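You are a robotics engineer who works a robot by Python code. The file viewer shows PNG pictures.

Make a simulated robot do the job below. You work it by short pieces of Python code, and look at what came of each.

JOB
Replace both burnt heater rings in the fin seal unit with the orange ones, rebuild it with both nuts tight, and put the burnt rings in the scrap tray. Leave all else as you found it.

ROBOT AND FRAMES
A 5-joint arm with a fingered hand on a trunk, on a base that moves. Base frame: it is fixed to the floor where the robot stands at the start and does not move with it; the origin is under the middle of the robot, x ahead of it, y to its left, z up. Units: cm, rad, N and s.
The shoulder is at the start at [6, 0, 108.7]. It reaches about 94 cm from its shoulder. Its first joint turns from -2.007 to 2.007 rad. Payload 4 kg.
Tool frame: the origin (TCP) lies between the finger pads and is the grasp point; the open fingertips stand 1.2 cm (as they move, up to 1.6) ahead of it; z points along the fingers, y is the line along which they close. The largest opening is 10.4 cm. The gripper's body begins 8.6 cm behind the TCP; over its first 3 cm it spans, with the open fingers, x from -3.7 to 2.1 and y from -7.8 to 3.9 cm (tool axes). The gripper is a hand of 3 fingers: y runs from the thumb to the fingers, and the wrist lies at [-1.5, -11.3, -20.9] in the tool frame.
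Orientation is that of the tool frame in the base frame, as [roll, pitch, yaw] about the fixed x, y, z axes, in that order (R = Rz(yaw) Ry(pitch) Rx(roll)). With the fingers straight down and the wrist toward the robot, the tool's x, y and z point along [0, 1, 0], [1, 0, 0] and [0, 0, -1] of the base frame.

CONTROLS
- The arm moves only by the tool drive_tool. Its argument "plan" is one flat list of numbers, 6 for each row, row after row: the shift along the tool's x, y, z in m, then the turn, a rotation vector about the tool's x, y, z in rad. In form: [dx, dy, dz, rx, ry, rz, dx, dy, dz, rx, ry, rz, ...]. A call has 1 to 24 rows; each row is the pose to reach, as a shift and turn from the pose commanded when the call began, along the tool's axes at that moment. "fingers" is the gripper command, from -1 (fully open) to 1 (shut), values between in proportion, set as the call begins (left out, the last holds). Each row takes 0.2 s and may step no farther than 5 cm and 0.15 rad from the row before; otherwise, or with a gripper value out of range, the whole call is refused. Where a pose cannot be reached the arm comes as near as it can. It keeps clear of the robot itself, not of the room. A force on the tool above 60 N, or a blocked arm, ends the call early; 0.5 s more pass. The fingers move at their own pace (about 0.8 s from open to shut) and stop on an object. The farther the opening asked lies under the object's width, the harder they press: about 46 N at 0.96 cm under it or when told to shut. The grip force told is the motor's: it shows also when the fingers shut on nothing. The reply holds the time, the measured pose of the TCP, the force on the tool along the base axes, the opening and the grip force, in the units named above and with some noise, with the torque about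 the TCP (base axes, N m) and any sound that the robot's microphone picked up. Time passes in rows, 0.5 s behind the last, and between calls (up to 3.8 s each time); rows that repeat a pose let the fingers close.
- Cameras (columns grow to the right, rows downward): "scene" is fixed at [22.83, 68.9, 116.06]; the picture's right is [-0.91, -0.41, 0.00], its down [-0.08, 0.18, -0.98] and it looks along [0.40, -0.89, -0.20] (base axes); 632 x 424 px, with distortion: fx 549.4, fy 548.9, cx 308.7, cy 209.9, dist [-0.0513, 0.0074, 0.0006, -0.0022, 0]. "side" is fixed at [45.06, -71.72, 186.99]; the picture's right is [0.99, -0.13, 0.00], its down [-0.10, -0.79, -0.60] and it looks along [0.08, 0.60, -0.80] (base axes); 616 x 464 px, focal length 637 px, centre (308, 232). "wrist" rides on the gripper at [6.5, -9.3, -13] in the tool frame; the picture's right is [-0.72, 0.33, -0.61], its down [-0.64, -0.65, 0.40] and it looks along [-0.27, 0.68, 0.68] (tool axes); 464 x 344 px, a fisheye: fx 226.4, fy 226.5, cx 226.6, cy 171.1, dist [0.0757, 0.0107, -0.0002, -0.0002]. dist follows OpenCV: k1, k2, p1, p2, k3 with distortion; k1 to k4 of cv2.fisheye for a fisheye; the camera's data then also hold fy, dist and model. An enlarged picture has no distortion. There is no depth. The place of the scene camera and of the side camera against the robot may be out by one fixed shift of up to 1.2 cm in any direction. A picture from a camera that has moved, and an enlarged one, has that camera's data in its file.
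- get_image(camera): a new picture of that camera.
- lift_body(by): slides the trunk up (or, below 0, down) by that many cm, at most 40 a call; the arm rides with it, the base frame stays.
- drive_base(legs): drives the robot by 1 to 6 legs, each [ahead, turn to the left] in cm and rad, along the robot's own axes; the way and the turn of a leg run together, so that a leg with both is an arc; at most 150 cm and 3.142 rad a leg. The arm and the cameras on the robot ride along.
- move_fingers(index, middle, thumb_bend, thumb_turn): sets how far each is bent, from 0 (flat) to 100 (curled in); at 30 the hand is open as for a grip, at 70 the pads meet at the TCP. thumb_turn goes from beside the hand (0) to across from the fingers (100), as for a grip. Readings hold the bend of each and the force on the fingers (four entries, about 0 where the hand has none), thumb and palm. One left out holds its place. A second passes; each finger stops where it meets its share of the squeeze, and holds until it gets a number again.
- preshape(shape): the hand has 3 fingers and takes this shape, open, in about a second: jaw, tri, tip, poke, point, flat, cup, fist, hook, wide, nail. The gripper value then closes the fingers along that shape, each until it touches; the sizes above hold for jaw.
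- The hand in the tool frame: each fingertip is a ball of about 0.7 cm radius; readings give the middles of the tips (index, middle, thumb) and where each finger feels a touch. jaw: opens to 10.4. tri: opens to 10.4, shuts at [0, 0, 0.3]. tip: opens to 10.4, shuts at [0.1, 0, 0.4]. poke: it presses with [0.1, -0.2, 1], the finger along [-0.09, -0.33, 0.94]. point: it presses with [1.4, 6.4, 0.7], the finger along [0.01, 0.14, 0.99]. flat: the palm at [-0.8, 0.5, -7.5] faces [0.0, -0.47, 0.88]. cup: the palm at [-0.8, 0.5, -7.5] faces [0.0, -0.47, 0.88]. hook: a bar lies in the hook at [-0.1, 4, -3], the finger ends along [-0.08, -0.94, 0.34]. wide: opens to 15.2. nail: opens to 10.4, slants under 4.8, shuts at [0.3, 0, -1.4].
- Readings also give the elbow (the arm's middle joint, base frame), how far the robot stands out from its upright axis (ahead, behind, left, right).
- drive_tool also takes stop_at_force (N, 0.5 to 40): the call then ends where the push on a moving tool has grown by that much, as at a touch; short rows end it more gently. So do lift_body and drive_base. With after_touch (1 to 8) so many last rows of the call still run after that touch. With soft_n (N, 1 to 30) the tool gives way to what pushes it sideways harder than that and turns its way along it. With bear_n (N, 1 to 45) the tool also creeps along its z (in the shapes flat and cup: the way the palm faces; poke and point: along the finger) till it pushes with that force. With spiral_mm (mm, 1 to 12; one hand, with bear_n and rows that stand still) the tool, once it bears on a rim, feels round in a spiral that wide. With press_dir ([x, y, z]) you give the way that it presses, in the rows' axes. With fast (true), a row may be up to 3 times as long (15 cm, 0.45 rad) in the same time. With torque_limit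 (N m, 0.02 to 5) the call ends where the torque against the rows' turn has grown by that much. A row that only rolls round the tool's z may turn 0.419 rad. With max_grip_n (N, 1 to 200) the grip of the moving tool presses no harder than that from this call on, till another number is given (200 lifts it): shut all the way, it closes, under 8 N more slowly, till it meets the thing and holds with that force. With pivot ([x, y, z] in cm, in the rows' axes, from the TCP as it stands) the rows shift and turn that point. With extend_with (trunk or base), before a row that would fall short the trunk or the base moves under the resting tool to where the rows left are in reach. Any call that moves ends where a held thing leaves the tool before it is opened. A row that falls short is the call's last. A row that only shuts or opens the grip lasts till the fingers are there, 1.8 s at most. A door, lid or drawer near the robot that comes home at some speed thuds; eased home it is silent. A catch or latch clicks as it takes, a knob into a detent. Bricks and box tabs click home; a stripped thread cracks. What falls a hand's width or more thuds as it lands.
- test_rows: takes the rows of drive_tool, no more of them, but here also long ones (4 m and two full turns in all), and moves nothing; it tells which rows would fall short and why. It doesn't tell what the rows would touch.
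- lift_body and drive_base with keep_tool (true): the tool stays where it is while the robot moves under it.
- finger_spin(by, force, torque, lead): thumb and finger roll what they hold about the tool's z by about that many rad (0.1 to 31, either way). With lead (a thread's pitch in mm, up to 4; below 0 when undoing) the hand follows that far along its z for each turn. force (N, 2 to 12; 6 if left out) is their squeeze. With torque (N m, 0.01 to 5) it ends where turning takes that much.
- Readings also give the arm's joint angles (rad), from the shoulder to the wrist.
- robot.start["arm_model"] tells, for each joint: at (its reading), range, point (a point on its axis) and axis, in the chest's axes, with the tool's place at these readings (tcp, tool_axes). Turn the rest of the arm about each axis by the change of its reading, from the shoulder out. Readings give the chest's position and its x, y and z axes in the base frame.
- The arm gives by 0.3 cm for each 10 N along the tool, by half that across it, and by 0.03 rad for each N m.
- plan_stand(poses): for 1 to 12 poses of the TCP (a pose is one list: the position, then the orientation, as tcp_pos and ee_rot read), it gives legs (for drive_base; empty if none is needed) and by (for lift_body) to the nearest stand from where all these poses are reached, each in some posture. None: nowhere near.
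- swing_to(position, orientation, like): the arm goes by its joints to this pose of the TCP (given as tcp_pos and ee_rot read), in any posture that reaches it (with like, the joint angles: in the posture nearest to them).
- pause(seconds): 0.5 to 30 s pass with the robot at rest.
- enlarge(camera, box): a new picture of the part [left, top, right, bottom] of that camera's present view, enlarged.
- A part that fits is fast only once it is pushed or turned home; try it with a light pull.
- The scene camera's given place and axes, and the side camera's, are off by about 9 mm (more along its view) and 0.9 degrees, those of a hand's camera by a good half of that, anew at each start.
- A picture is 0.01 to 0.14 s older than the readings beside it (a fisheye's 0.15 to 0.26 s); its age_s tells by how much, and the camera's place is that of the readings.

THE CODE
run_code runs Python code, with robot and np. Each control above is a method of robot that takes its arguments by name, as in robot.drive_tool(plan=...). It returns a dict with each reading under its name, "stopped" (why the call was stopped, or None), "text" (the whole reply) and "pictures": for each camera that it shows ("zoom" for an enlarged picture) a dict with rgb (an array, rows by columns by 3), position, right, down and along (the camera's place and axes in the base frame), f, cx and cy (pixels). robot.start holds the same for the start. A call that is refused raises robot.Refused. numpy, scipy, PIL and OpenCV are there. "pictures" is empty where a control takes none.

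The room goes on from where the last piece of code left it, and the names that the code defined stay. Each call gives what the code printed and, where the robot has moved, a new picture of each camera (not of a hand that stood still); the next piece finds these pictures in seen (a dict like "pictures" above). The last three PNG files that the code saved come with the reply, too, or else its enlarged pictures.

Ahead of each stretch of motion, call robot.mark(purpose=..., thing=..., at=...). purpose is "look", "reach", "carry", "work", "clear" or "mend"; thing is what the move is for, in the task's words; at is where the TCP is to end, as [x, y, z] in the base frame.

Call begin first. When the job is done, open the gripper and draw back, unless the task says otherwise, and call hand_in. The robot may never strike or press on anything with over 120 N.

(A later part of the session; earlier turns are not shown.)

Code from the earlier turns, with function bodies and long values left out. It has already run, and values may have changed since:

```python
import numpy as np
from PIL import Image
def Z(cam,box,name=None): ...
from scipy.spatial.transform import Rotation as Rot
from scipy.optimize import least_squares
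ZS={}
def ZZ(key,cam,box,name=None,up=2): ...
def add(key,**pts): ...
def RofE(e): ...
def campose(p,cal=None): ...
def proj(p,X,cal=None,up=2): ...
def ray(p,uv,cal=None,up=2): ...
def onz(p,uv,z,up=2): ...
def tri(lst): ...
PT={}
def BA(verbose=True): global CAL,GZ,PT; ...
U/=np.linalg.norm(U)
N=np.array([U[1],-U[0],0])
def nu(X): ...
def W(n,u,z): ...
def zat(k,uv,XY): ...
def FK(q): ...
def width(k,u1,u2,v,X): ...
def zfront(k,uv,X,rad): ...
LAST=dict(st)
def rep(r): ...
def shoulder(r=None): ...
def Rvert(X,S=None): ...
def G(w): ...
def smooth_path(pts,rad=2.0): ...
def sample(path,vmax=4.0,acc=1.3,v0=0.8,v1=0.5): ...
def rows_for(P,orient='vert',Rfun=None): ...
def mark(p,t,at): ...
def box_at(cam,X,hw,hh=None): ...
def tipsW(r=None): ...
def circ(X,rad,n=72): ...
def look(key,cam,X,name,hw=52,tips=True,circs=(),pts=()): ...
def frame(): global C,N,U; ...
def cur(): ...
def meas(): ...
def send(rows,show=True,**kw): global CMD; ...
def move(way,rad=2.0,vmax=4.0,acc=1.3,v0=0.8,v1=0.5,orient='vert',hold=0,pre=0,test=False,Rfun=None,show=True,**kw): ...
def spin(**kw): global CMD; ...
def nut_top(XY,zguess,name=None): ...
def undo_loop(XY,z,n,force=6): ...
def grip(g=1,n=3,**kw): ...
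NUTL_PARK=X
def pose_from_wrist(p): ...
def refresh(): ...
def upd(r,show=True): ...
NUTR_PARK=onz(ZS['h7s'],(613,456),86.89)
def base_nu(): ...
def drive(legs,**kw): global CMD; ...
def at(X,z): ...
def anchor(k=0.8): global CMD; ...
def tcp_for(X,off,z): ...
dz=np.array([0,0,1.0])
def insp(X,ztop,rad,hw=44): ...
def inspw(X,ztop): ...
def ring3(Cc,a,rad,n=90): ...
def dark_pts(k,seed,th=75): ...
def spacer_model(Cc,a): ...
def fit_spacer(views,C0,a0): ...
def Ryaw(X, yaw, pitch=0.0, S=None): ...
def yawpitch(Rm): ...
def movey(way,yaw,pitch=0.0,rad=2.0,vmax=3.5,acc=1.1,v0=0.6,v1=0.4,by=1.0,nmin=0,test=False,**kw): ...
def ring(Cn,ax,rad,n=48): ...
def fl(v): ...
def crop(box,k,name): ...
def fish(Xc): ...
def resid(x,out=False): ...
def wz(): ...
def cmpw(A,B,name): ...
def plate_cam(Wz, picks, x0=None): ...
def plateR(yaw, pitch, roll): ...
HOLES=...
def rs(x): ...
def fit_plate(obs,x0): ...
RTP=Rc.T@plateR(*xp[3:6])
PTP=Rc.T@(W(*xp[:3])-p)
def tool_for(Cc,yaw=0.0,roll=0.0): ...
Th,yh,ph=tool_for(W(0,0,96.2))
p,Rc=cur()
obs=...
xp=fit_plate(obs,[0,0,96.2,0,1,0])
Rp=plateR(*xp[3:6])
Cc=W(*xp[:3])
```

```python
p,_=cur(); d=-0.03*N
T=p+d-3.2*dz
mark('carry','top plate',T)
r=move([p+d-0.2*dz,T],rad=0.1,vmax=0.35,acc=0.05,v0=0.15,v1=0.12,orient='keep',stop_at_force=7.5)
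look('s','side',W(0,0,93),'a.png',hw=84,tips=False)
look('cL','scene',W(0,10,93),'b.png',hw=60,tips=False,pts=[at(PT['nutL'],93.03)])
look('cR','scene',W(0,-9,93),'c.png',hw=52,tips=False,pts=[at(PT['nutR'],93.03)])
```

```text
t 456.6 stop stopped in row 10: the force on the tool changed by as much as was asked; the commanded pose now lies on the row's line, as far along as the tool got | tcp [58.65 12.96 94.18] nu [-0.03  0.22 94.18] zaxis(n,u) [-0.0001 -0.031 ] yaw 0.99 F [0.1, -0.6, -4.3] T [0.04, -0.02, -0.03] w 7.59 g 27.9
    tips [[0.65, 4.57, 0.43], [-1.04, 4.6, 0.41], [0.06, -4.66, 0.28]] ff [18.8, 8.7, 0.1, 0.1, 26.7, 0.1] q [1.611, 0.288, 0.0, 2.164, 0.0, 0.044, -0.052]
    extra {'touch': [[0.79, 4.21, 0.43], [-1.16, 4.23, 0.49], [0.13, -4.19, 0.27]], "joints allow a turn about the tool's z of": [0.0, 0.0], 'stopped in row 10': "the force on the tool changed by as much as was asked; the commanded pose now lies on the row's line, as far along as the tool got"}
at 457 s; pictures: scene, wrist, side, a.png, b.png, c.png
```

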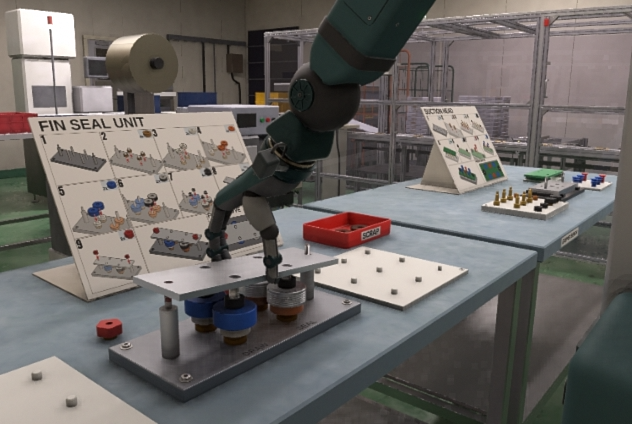

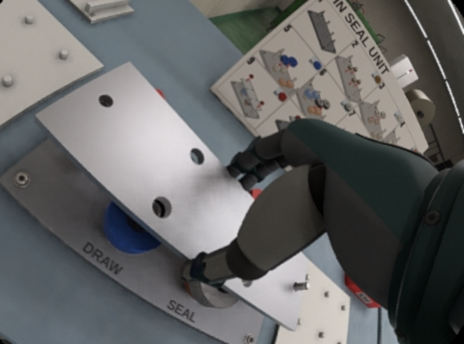

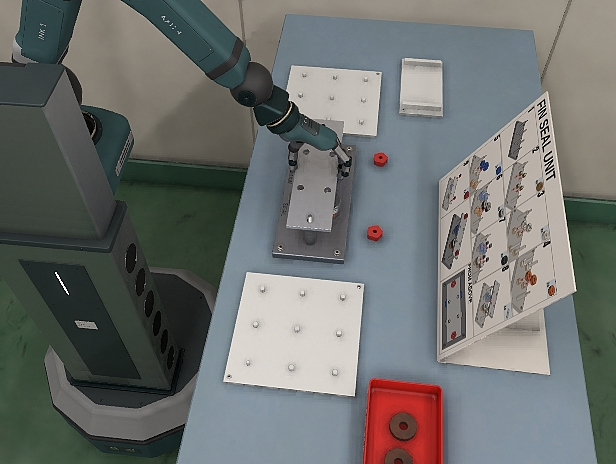

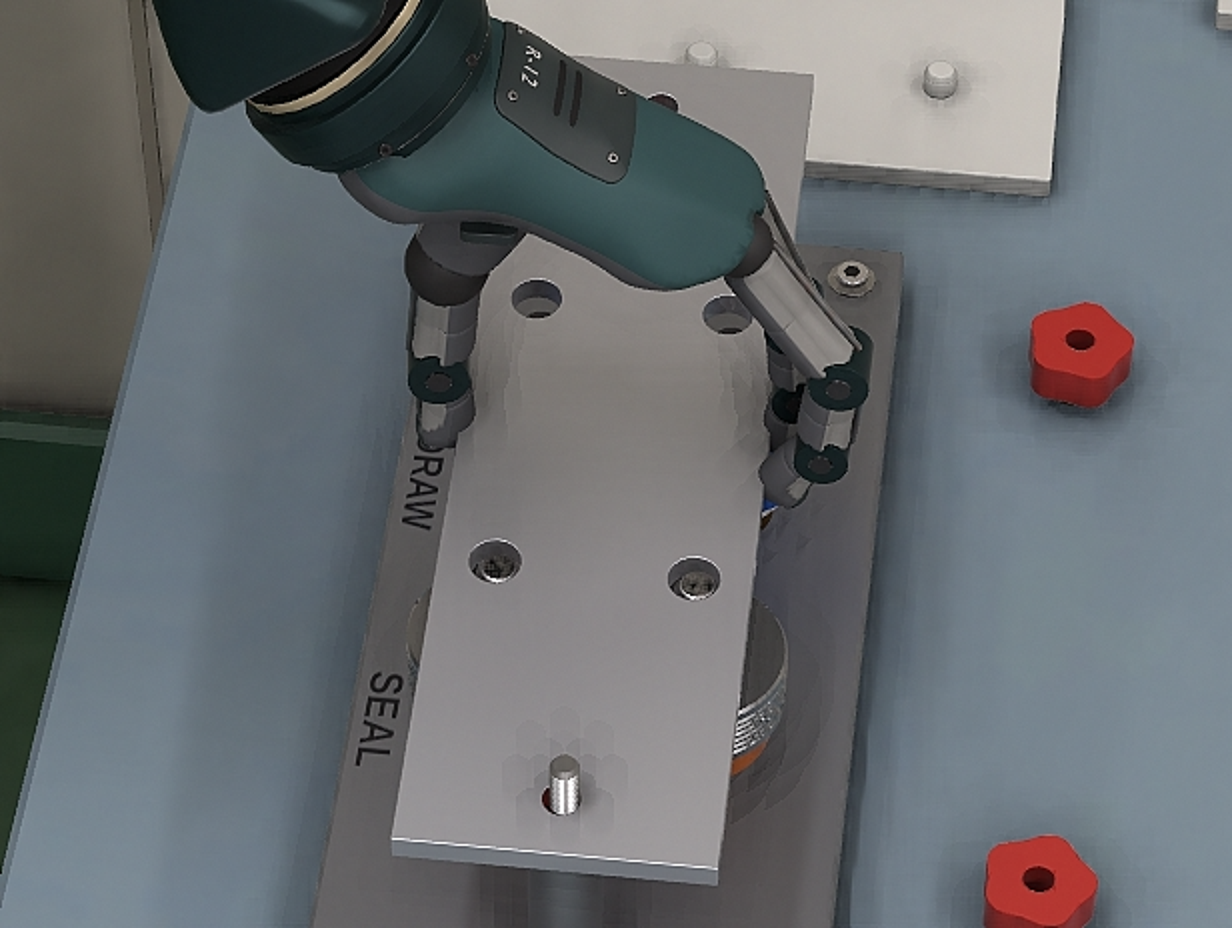

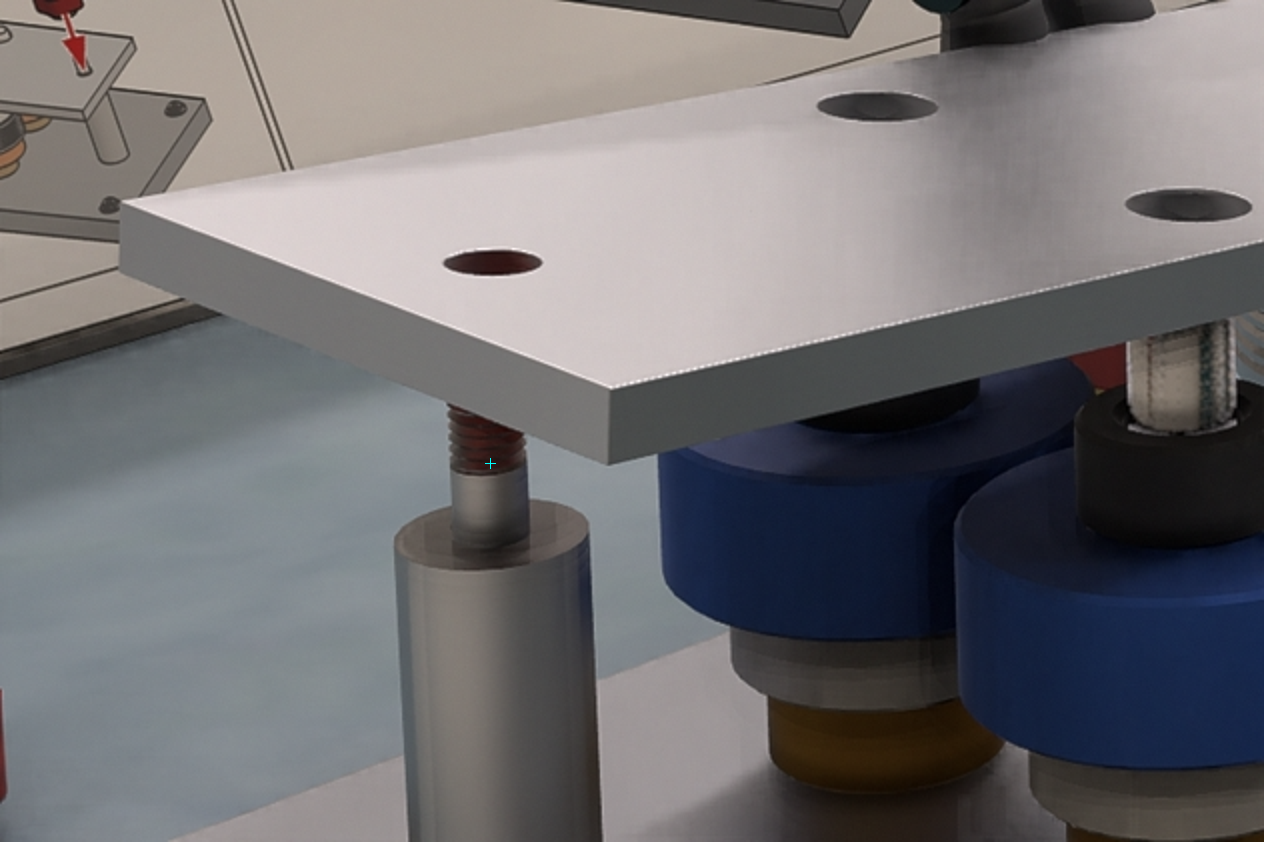

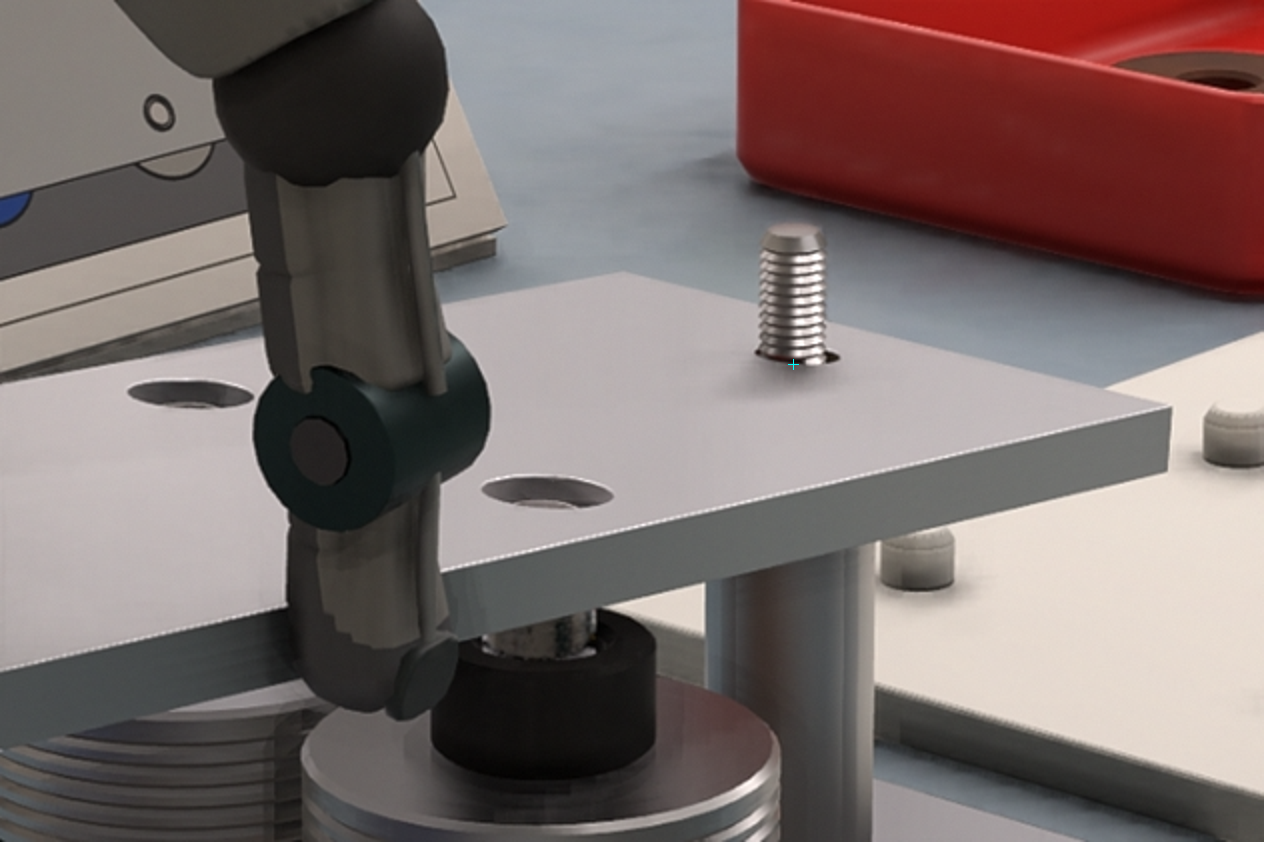

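```python
obs={'s':{'DN':(536.5,298),'DF':(728,314),'SN':(495,560.5),'SF':(693.5,578),'hR':(561.5,799),'cNR':(392,838),'cFR':(718,868),'cFL':(813,75)},
     'cL':{'hL':(492.5,262),'DF':(877,105.5),'DN':(1188,204),'cFL':(121,200),'cNL':(610,388)},
     'cR':{'SF':(191,393),'SN':(547,491),'hR':(797.5,355),'cNR':(1172,407),'cFR':(623,271)}}
xp=fit_plate(obs,[0,0,94.2,0,4,0])
Rp=plateR(*xp[3:6]); Cc=W(*xp[:3])
for k in ('hL','hR','SN','SF','DN','DF'): print(k,'top',nu(Cc+Rp@np.r_[HOLES[k],0]),'bottom',nu(Cc+Rp@np.r_[HOLES[k],-0.8]))
print(LAST['text'])
z1=robot.enlarge(camera='wrist',box=[85,80,125,120])['pictures']['zoom']; z2=robot.enlarge(camera='wrist',box=[140,135,220,225])['pictures']['zoom']
Image.fromarray(np.clip((np.hstack([z1['rgb'],z2['rgb']])/255)**0.6*255,0,255).astype('uint8')).resize((1392,696),Image.BICUBIC).save('a.png')
```

```text
plate [-0.092 -0.017 94.214  0.012  5.018  0.026 -0.005 -0.003] res [ 0.2 -0.4  0.6 -0.4  0.2 -0.1  0.9 -0.   0.2 -0.2 -0.6  0.1 -0.3  0.3  0.6 -1.3 -0.6 -0.1  0.5 -0.   0.7  0.6  0.3  0.   0.2 -0.4 -0.7  0.5  0.2  0.9  0.5
 -0.7 -0.1 -0.7 -0.1  0.1 -0.1 -0.1]
hL top [-0.09 11.73 95.24] bottom [-0.09 11.8  94.45]
hR top [ -0.09 -11.76  93.18] bottom [ -0.09 -11.69  92.39]
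SN top [-2.74 -4.49 93.82] bottom [-2.74 -4.42 93.02]
SF top [ 2.56 -4.49 93.82] bottom [ 2.56 -4.42 93.03]
DN top [-2.74  4.46 94.61] bottom [-2.74  4.53 93.81]
DF top [ 2.56  4.46 94.61] bottom [ 2.56  4.53 93.81]
t: 456.6
tcp_pos: [58.65, 12.96, 94.18]
ee_rot: [-3.141, 0.031, 1.323]
force: [0.1, -0.6, -4.3]
wrist_torque: [0.04, -0.02, -0.03]
gripper_width: 7.59
grasp_force: 27.9
shape: jaw
bend: [40.0, 40.0, 44.0, 99.0]
finger forces: [18.8, 8.7, 0.1, 0.1, 26.7, 0.1]
fingertips: [[0.65, 4.57, 0.43], [-1.04, 4.6, 0.41], [0.06, -4.66, 0.28]]
touch: [[0.79, 4.21, 0.43], [-1.16, 4.23, 0.49], [0.13, -4.19, 0.27]]
joint angles: [1.611, 0.288, 0.0, 2.164, 0.0, 0.044, -0.052]
elbow: [23.05, 22.51, 140.02]
joints allow a turn about the tool's z of: [0.0, 0.0]
trunk travel left (down, up): [-60.0, 39.0]
robot x, y, heading: [9.02, 19.95, 1.32]
stands out: [28.6, 28.6, 32.6, 57.3]
chest position: [9.01, 20.2, 108.74]
chest axes: [[0.2479, 0.9688, 0.0], [-0.9688, 0.2479, 0.0005], [0.0005, -0.0001, 1.0]]
stopped in row 10: the force on the tool changed by as much as was asked; the commanded pose now lies on the row's line, as far along as the tool got
at 457 s; pictures: a.png
```

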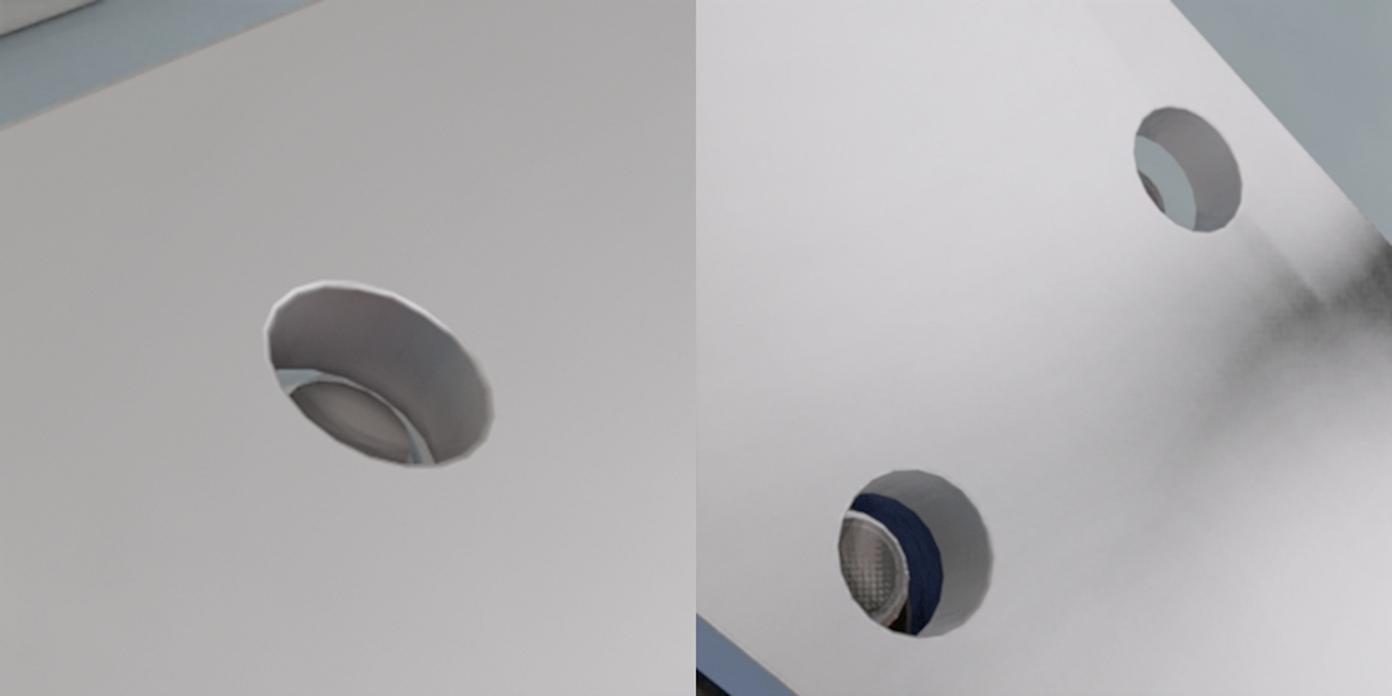

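```python
p,_=cur(); d=0.12*N
T=p+d-1.2*dz
mark('carry','top plate',T)
r=move([p+d,T],rad=0.05,vmax=0.2,acc=0.04,v0=0.08,v1=0.1,orient='keep',stop_at_force=9)
look('s','side',W(0,0,93),'a.png',hw=84,tips=False)
look('cL','scene',W(0,10,93),'b.png',hw=60,tips=False,pts=[at(PT['nutL'],93.03)])
look('cR','scene',W(0,-9,93),'c.png',hw=52,tips=False,pts=[at(PT['nutR'],93.03)])
```

```text
t 458.7 stop None | tcp [58.94 12.85 93.1 ] nu [ 0.28  0.19 93.1 ] zaxis(n,u) [-0.    -0.033] yaw 0.99 F [-1.0, 2.3, -3.7] T [-0.02, -0.01, -0.01] w 7.58 g 28.0
    tips [[0.7, 4.57, 0.41], [-1.04, 4.6, 0.41], [0.06, -4.66, 0.28]] ff [17.9, 8.7, 0.1, 0.0, 26.9, 0.0] q [1.613, 0.318, 0.0, 2.162, 0.0, 0.014, -0.056]
    extra {'touch': [[0.75, 4.18, 0.32], [-1.12, 4.15, 0.37], [0.13, -4.3, 0.27]], "joints allow a turn about the tool's z of": [0.0, 0.0]}
    meas-cmd (n,u,z) [ 0.19 -0.03  0.12] rot [ 0.     -0.002   0.0001]
at 459 s; pictures: scene, wrist, side, a.png, b.png, c.png
```

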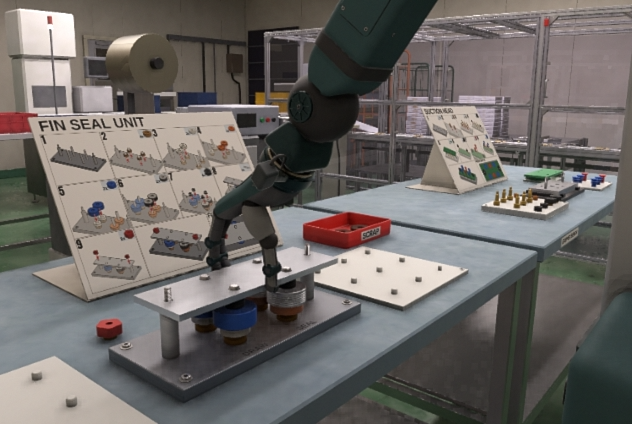

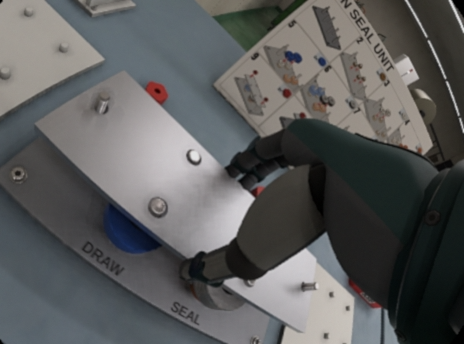

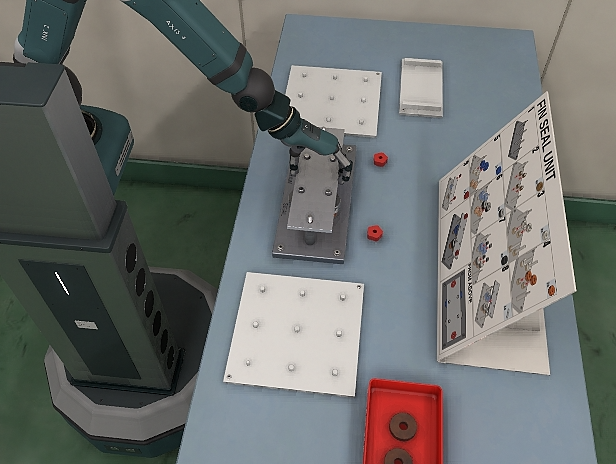

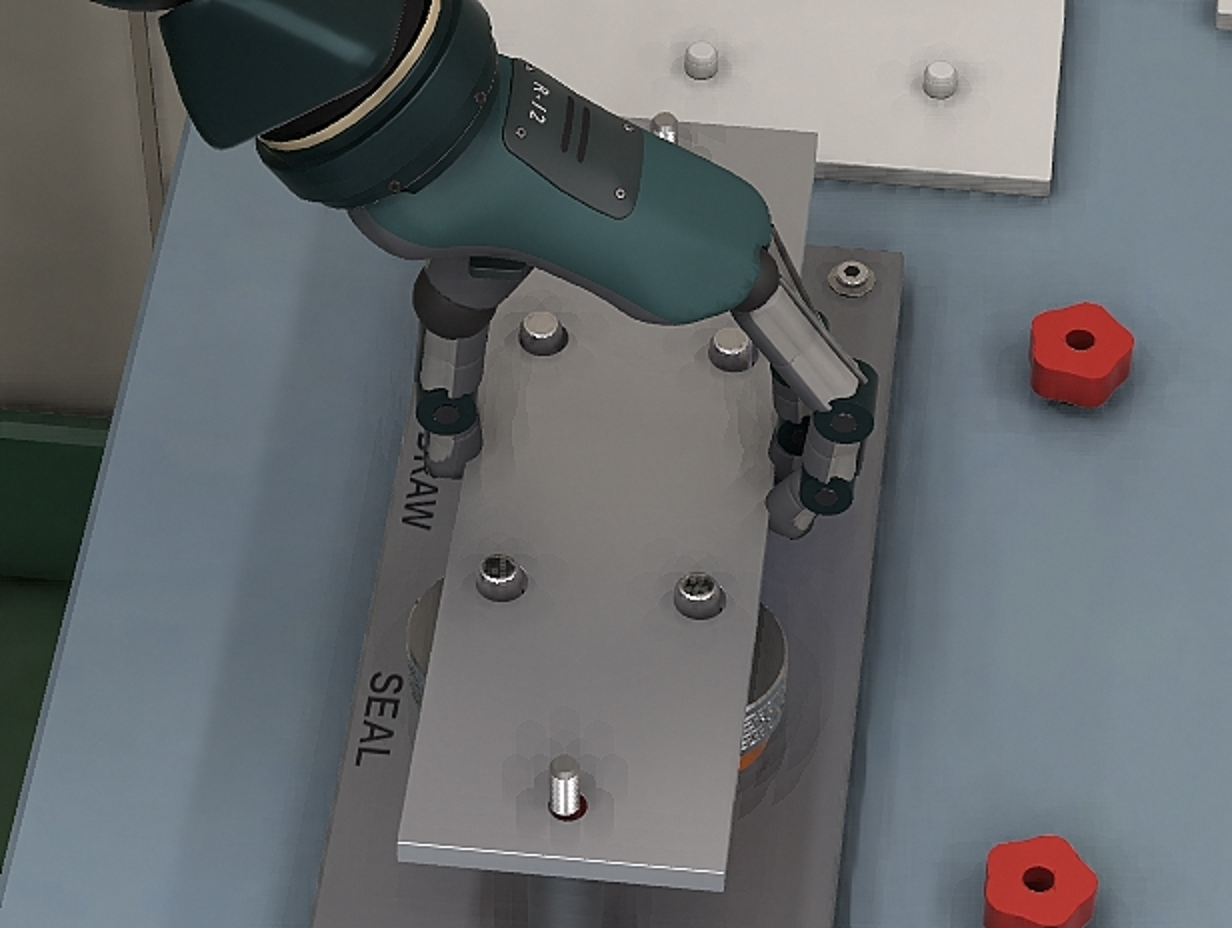

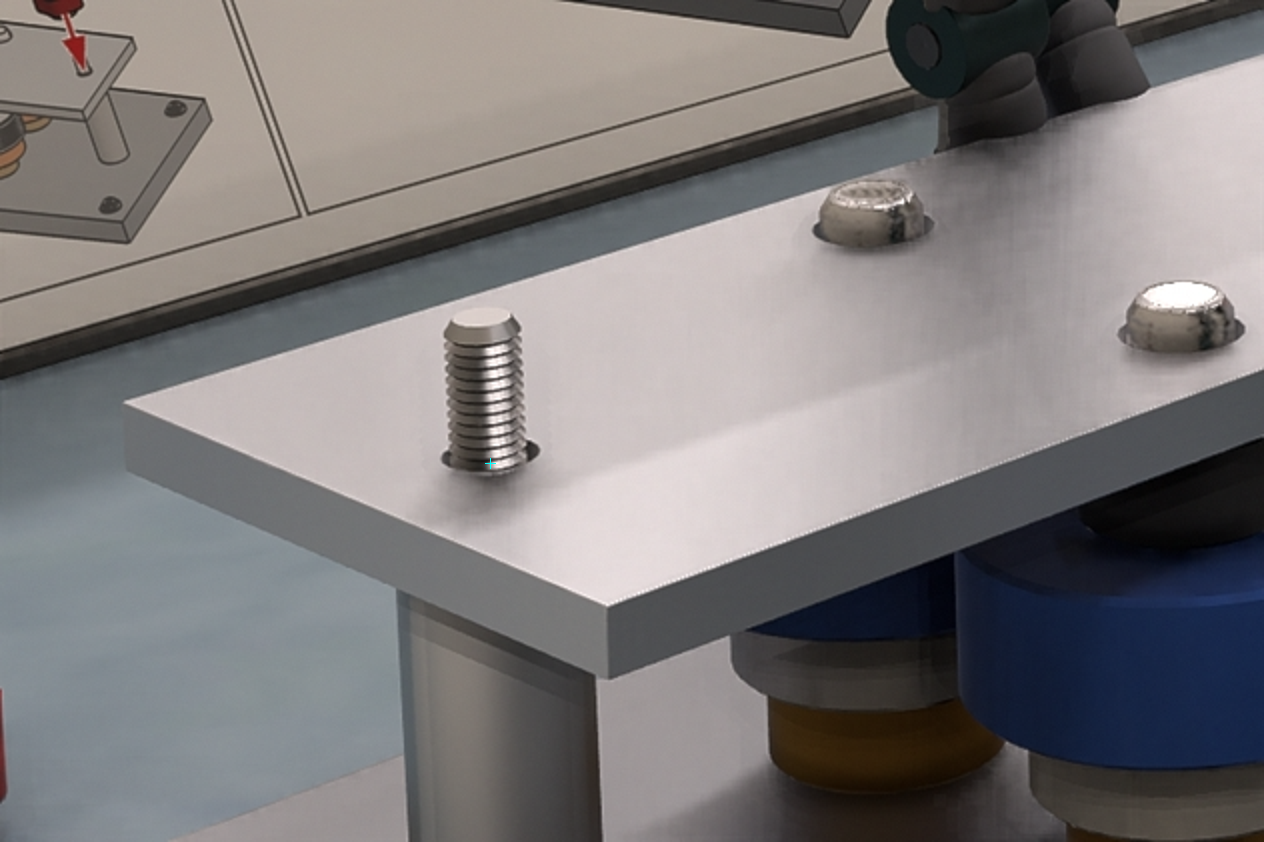

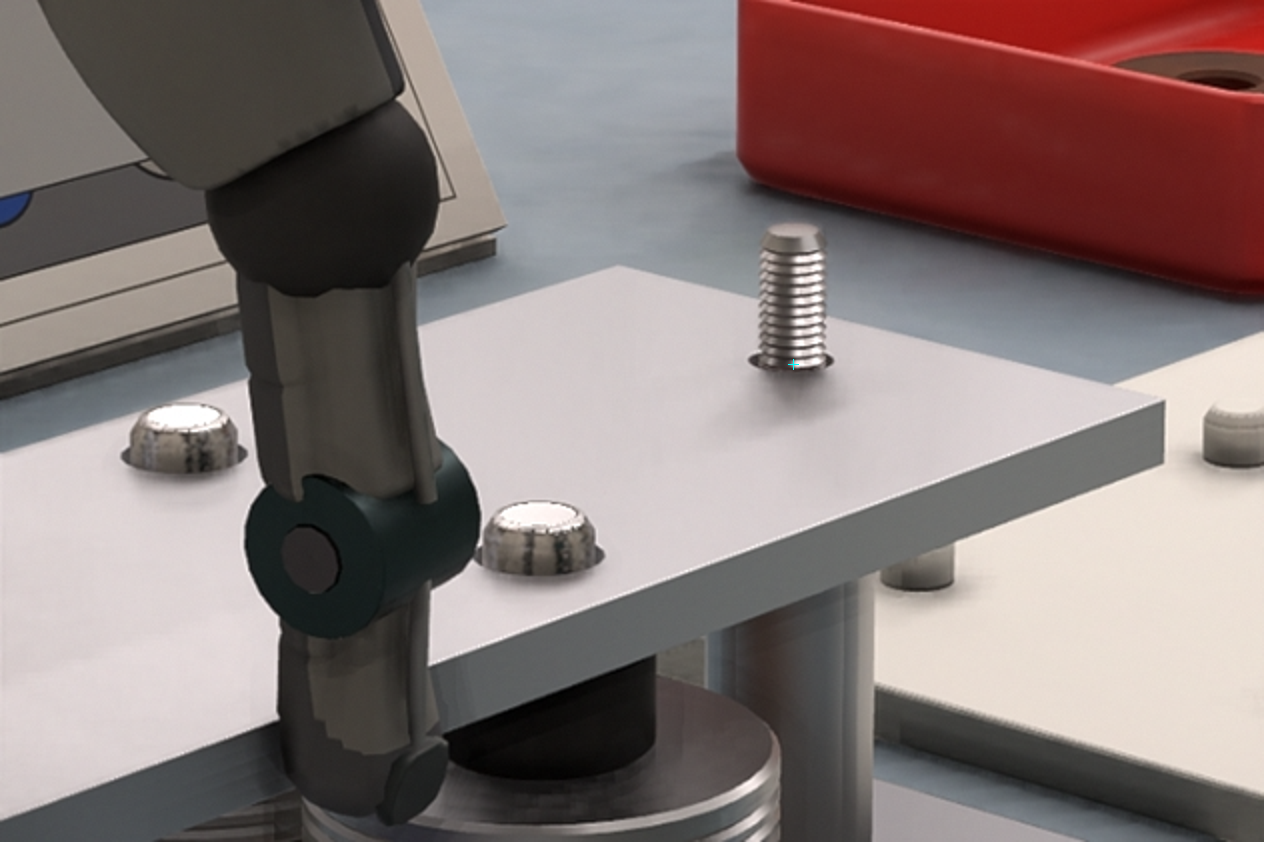

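```python
p,_=cur()
mark('carry','top plate',p-0.1*dz)
r=move([p-0.12*dz-0.04*N],vmax=0.1,acc=0.05,v0=0.1,v1=0.1,orient='keep',stop_at_force=8)
H=W(7.0,4.5,97.5)
mark('clear','top plate',H)
r=grip(G(9.6),1)
p,_=cur()
r=movey([at(p,96.8),H],*yawpitch(Rvert(H)),rad=2.0,vmax=2.6,acc=0.7,v0=0.6,v1=0.6)
look('nl','side',at(NUTL_PARK,86.5),'a.png',hw=44,tips=False,pts=[at(NUTL_PARK,86.89)])
look('nr','side',at(NUTR_PARK,86.5),'b.png',hw=44,tips=False,pts=[at(NUTR_PARK,86.89)])
look('cL','scene',W(6,11,90),'c.png',hw=70,tips=False,pts=[at(PT['nutL'],93.03),at(NUTL_PARK,86.89)])
print(nu(NUTL_PARK),nu(NUTR_PARK))
```

```text
t 459.5 stop None | tcp [58.93 12.87 93.07] nu [ 0.26  0.21 93.07] zaxis(n,u) [-0.    -0.033] yaw 0.99 F [0.4, 0.3, 0.1] T [-0.02, 0.04, 0.03] w 7.55 g 27.9
    tips [[0.7, 4.57, 0.41], [-1.04, 4.6, 0.41], [0.06, -4.66, 0.28]] ff [17.8, 8.7, 0.0, 0.0, 27.1, 0.0] q [1.613, 0.319, 0.0, 2.164, 0.0, 0.012, -0.056]
    extra {'touch': [[0.7, 4.22, 0.38], [-1.11, 4.21, 0.34], [0.12, -4.15, 0.28]], "joints allow a turn about the tool's z of": [0.0, 0.0]}
    meas-cmd (n,u,z) [ 0.21 -0.01  0.21] rot [ 0.    -0.002  0.   ]
t 461.4 stop None | tcp [58.93 12.86 93.08] nu [ 0.27  0.2  93.08] zaxis(n,u) [ 0.0012 -0.033 ] yaw 0.99 F [-0.2, 0.2, 0.3] T [0.0, -0.01, -0.01] w 9.69 g 0.1
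    tips [[0.66, 5.51, 0.38], [-1.05, 5.47, 0.37], [0.03, -5.69, 0.17]] ff [0.0, 0.0, 0.0, 0.0, 0.0, 0.0] q [1.613, 0.318, 0.0, 2.164, 0.0, 0.012, -0.056]
    extra {'mean force': [0.1, 0.29, -0.54], "joints allow a turn about the tool's z of": [0.0, 0.0]}
    meas-cmd (n,u,z) [ 0.22 -0.02  0.22] rot [-0.0012 -0.002   0.    ]
t 463.3 stop None | tcp [66.68 15.02 97.65] nu [ 7.18  4.31 97.65] zaxis(n,u) [ 0.0027 -0.0029] yaw 2.77 F [-0.2, 0.1, 0.3] T [-0.02, -0.01, -0.02] w 9.68 g 0.0
    tips [[0.66, 5.51, 0.38], [-1.05, 5.47, 0.37], [-0.02, -5.61, 0.37]] ff [0.0, 0.1, 0.1, 0.1, 0.1, 0.0] q [1.541, 0.393, 0.0, 1.883, 0.0, 0.218, -0.003]
    extra {"joints allow a turn about the tool's z of": [0.0, 0.0]}
    meas-cmd (n,u,z) [ 0.18 -0.19  0.15] rot [-0.0026 -0.0029  0.0008]
[12.36 12.13 86.89] [12.36 -8.08 86.89]
at 463 s; pictures: scene, wrist, side, a.png, b.png, c.png
```

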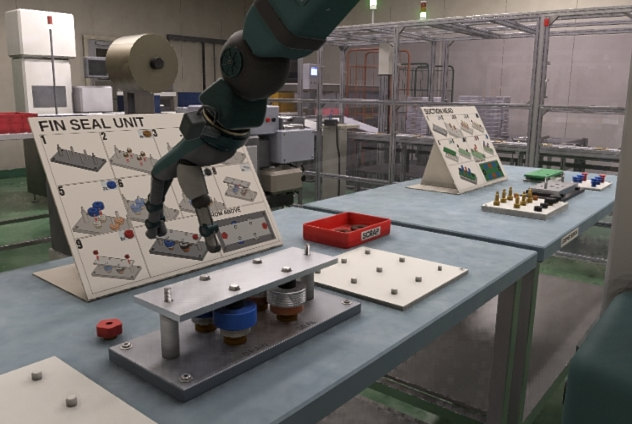

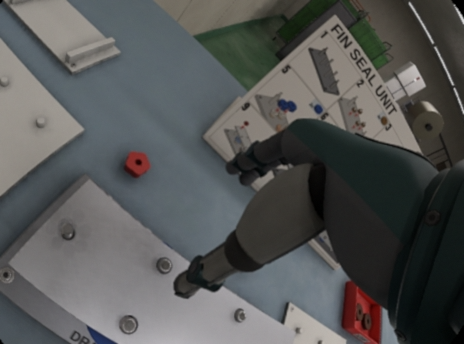

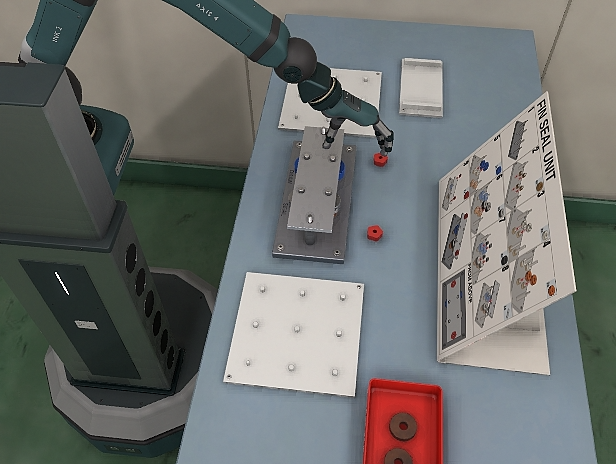

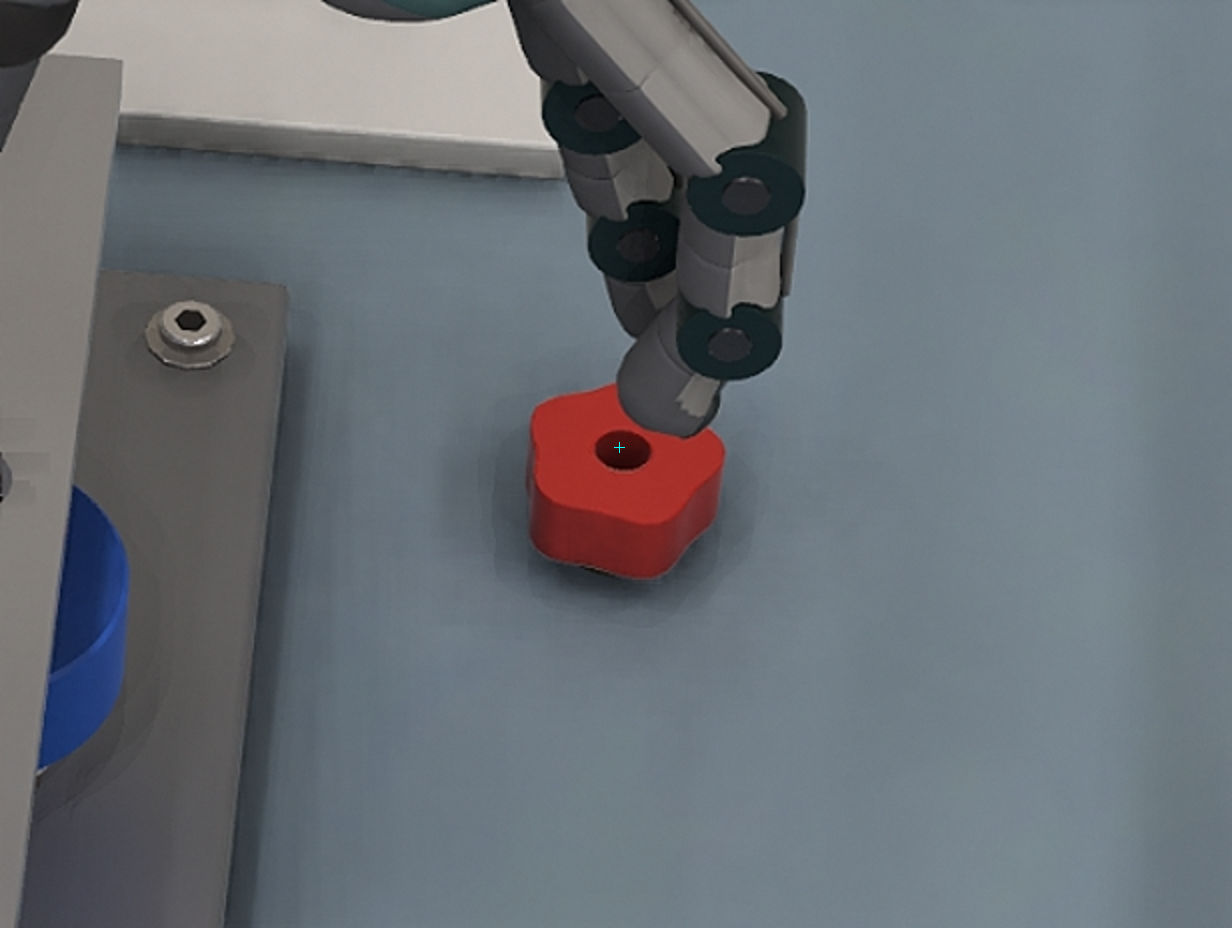

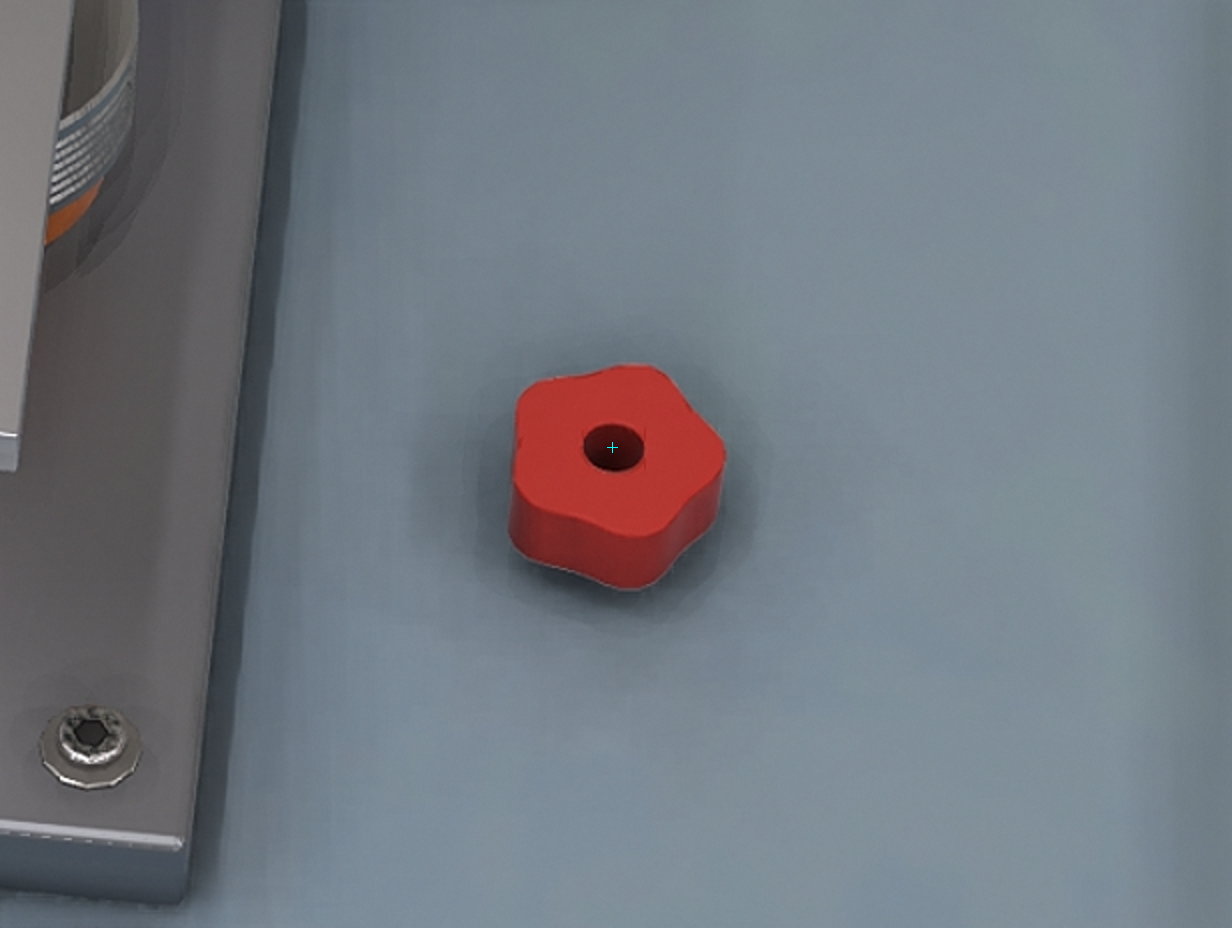

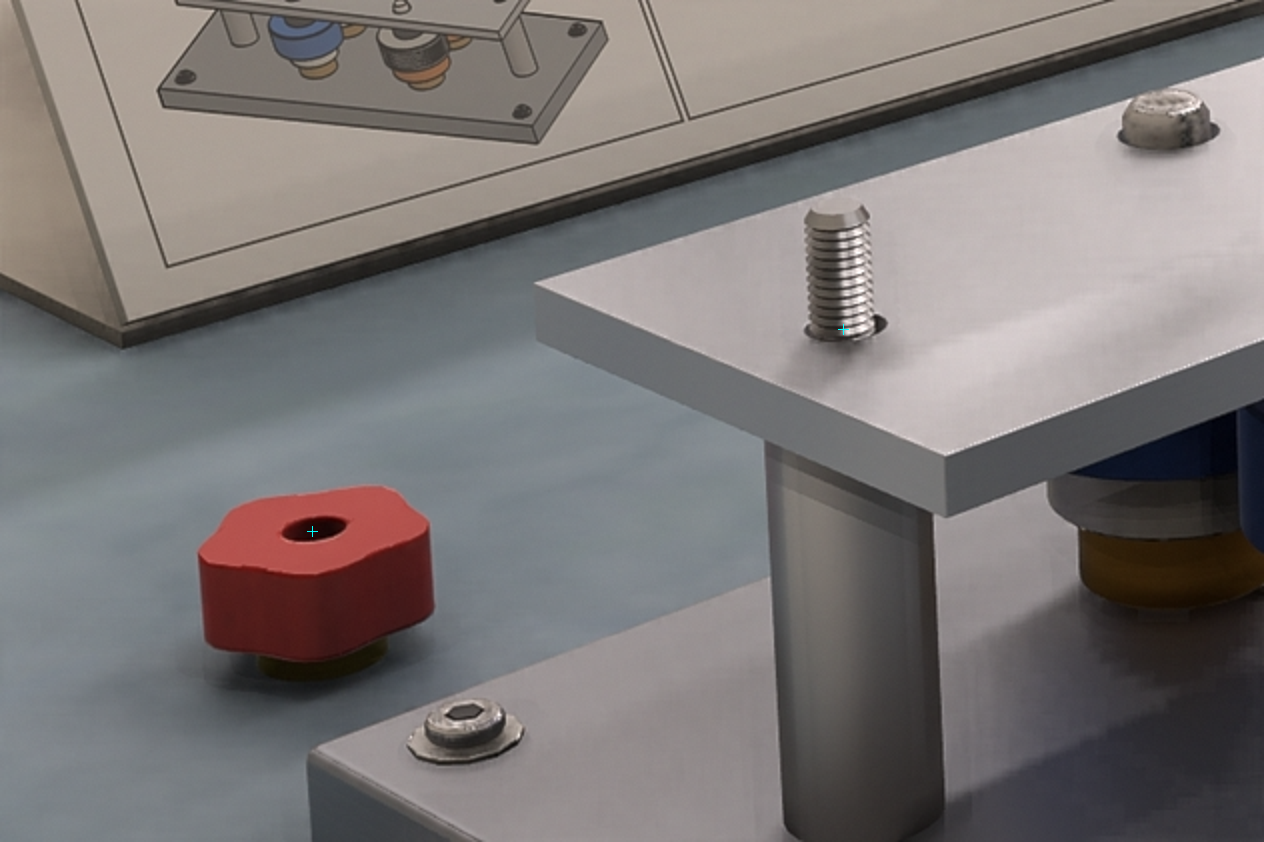

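```python
NL,e=tri([('nl',(623,449.5)),('cL',(314.5,528.5))]); print(nu(NL),e)
NR=onz(ZS['nr'],(614,447),NL[2]); print(nu(NR))
OFFN=np.array([0.02,-0.1,0])
Tg=tcp_for(NL,OFFN,86.6)
mark('reach','left nut',Tg)
r=upd(robot.preshape(shape='tip'))
r=move([at(Tg,95.0),at(Tg,88.3)],rad=2.0,vmax=2.8,acc=0.7,v0=0.7,v1=0.3,fingers=G(4.6))
look('s','side',NL,'a.png',hw=44,pts=[NL])
look('c','scene',NL,'b.png',hw=52,pts=[NL])
print(nu(Tg))
```

```text
[12.41 12.07 86.9 ] [array([ 0., -0.]), array([0., 0.])]
[12.38 -8.08 86.9 ]
t 464.2 stop None | tcp [66.7  15.01 97.64] nu [ 7.2   4.31 97.64] zaxis(n,u) [ 0.0017 -0.0029] yaw 2.77 F [-0.3, -0.8, 0.4] T [-0.02, -0.04, 0.01] w 9.48 g 0.1
    tips [[0.08, 5.44, 0.41], [-0.86, -0.31, -4.22], [0.0, -5.82, 0.31]] ff [0.0, 0.0, 0.0, 0.0, 0.0, 0.1] q [1.541, 0.393, 0.0, 1.881, 0.0, 0.22, -0.003]
t 466.5 stop None | tcp [73.97 21.1  88.4 ] nu [12.62 12.09 88.4 ] zaxis(n,u) [0.0031 0.0035] yaw 9.24 F [0.0, -1.1, 0.2] T [0.01, 0.01, 0.0] w 4.63 g 0.0
    tips [[-0.06, 3.02, 0.42], [-0.79, -0.38, -4.74], [0.01, -3.11, 0.35]] ff [0.0, 0.0, 0.1, 0.0, 0.0, 0.1] q [1.421, 0.707, 0.0, 1.663, 0.0, 0.122, 0.005]
    extra {"joints allow a turn about the tool's z of": [0.0, 0.0]}
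    meas-cmd (n,u,z) [0.11 0.02 0.1 ] rot [-0.0036  0.003   0.0029]
s tip [824. 411.] s tip [638. 213.] s tip [429. 419.] 
c tip [422. 260.] c tip [ 662. -158.] c tip [808. 379.] 
[12.51 12.07 86.6 ]
at 467 s; pictures: scene, wrist, side, a.png, b.png
```

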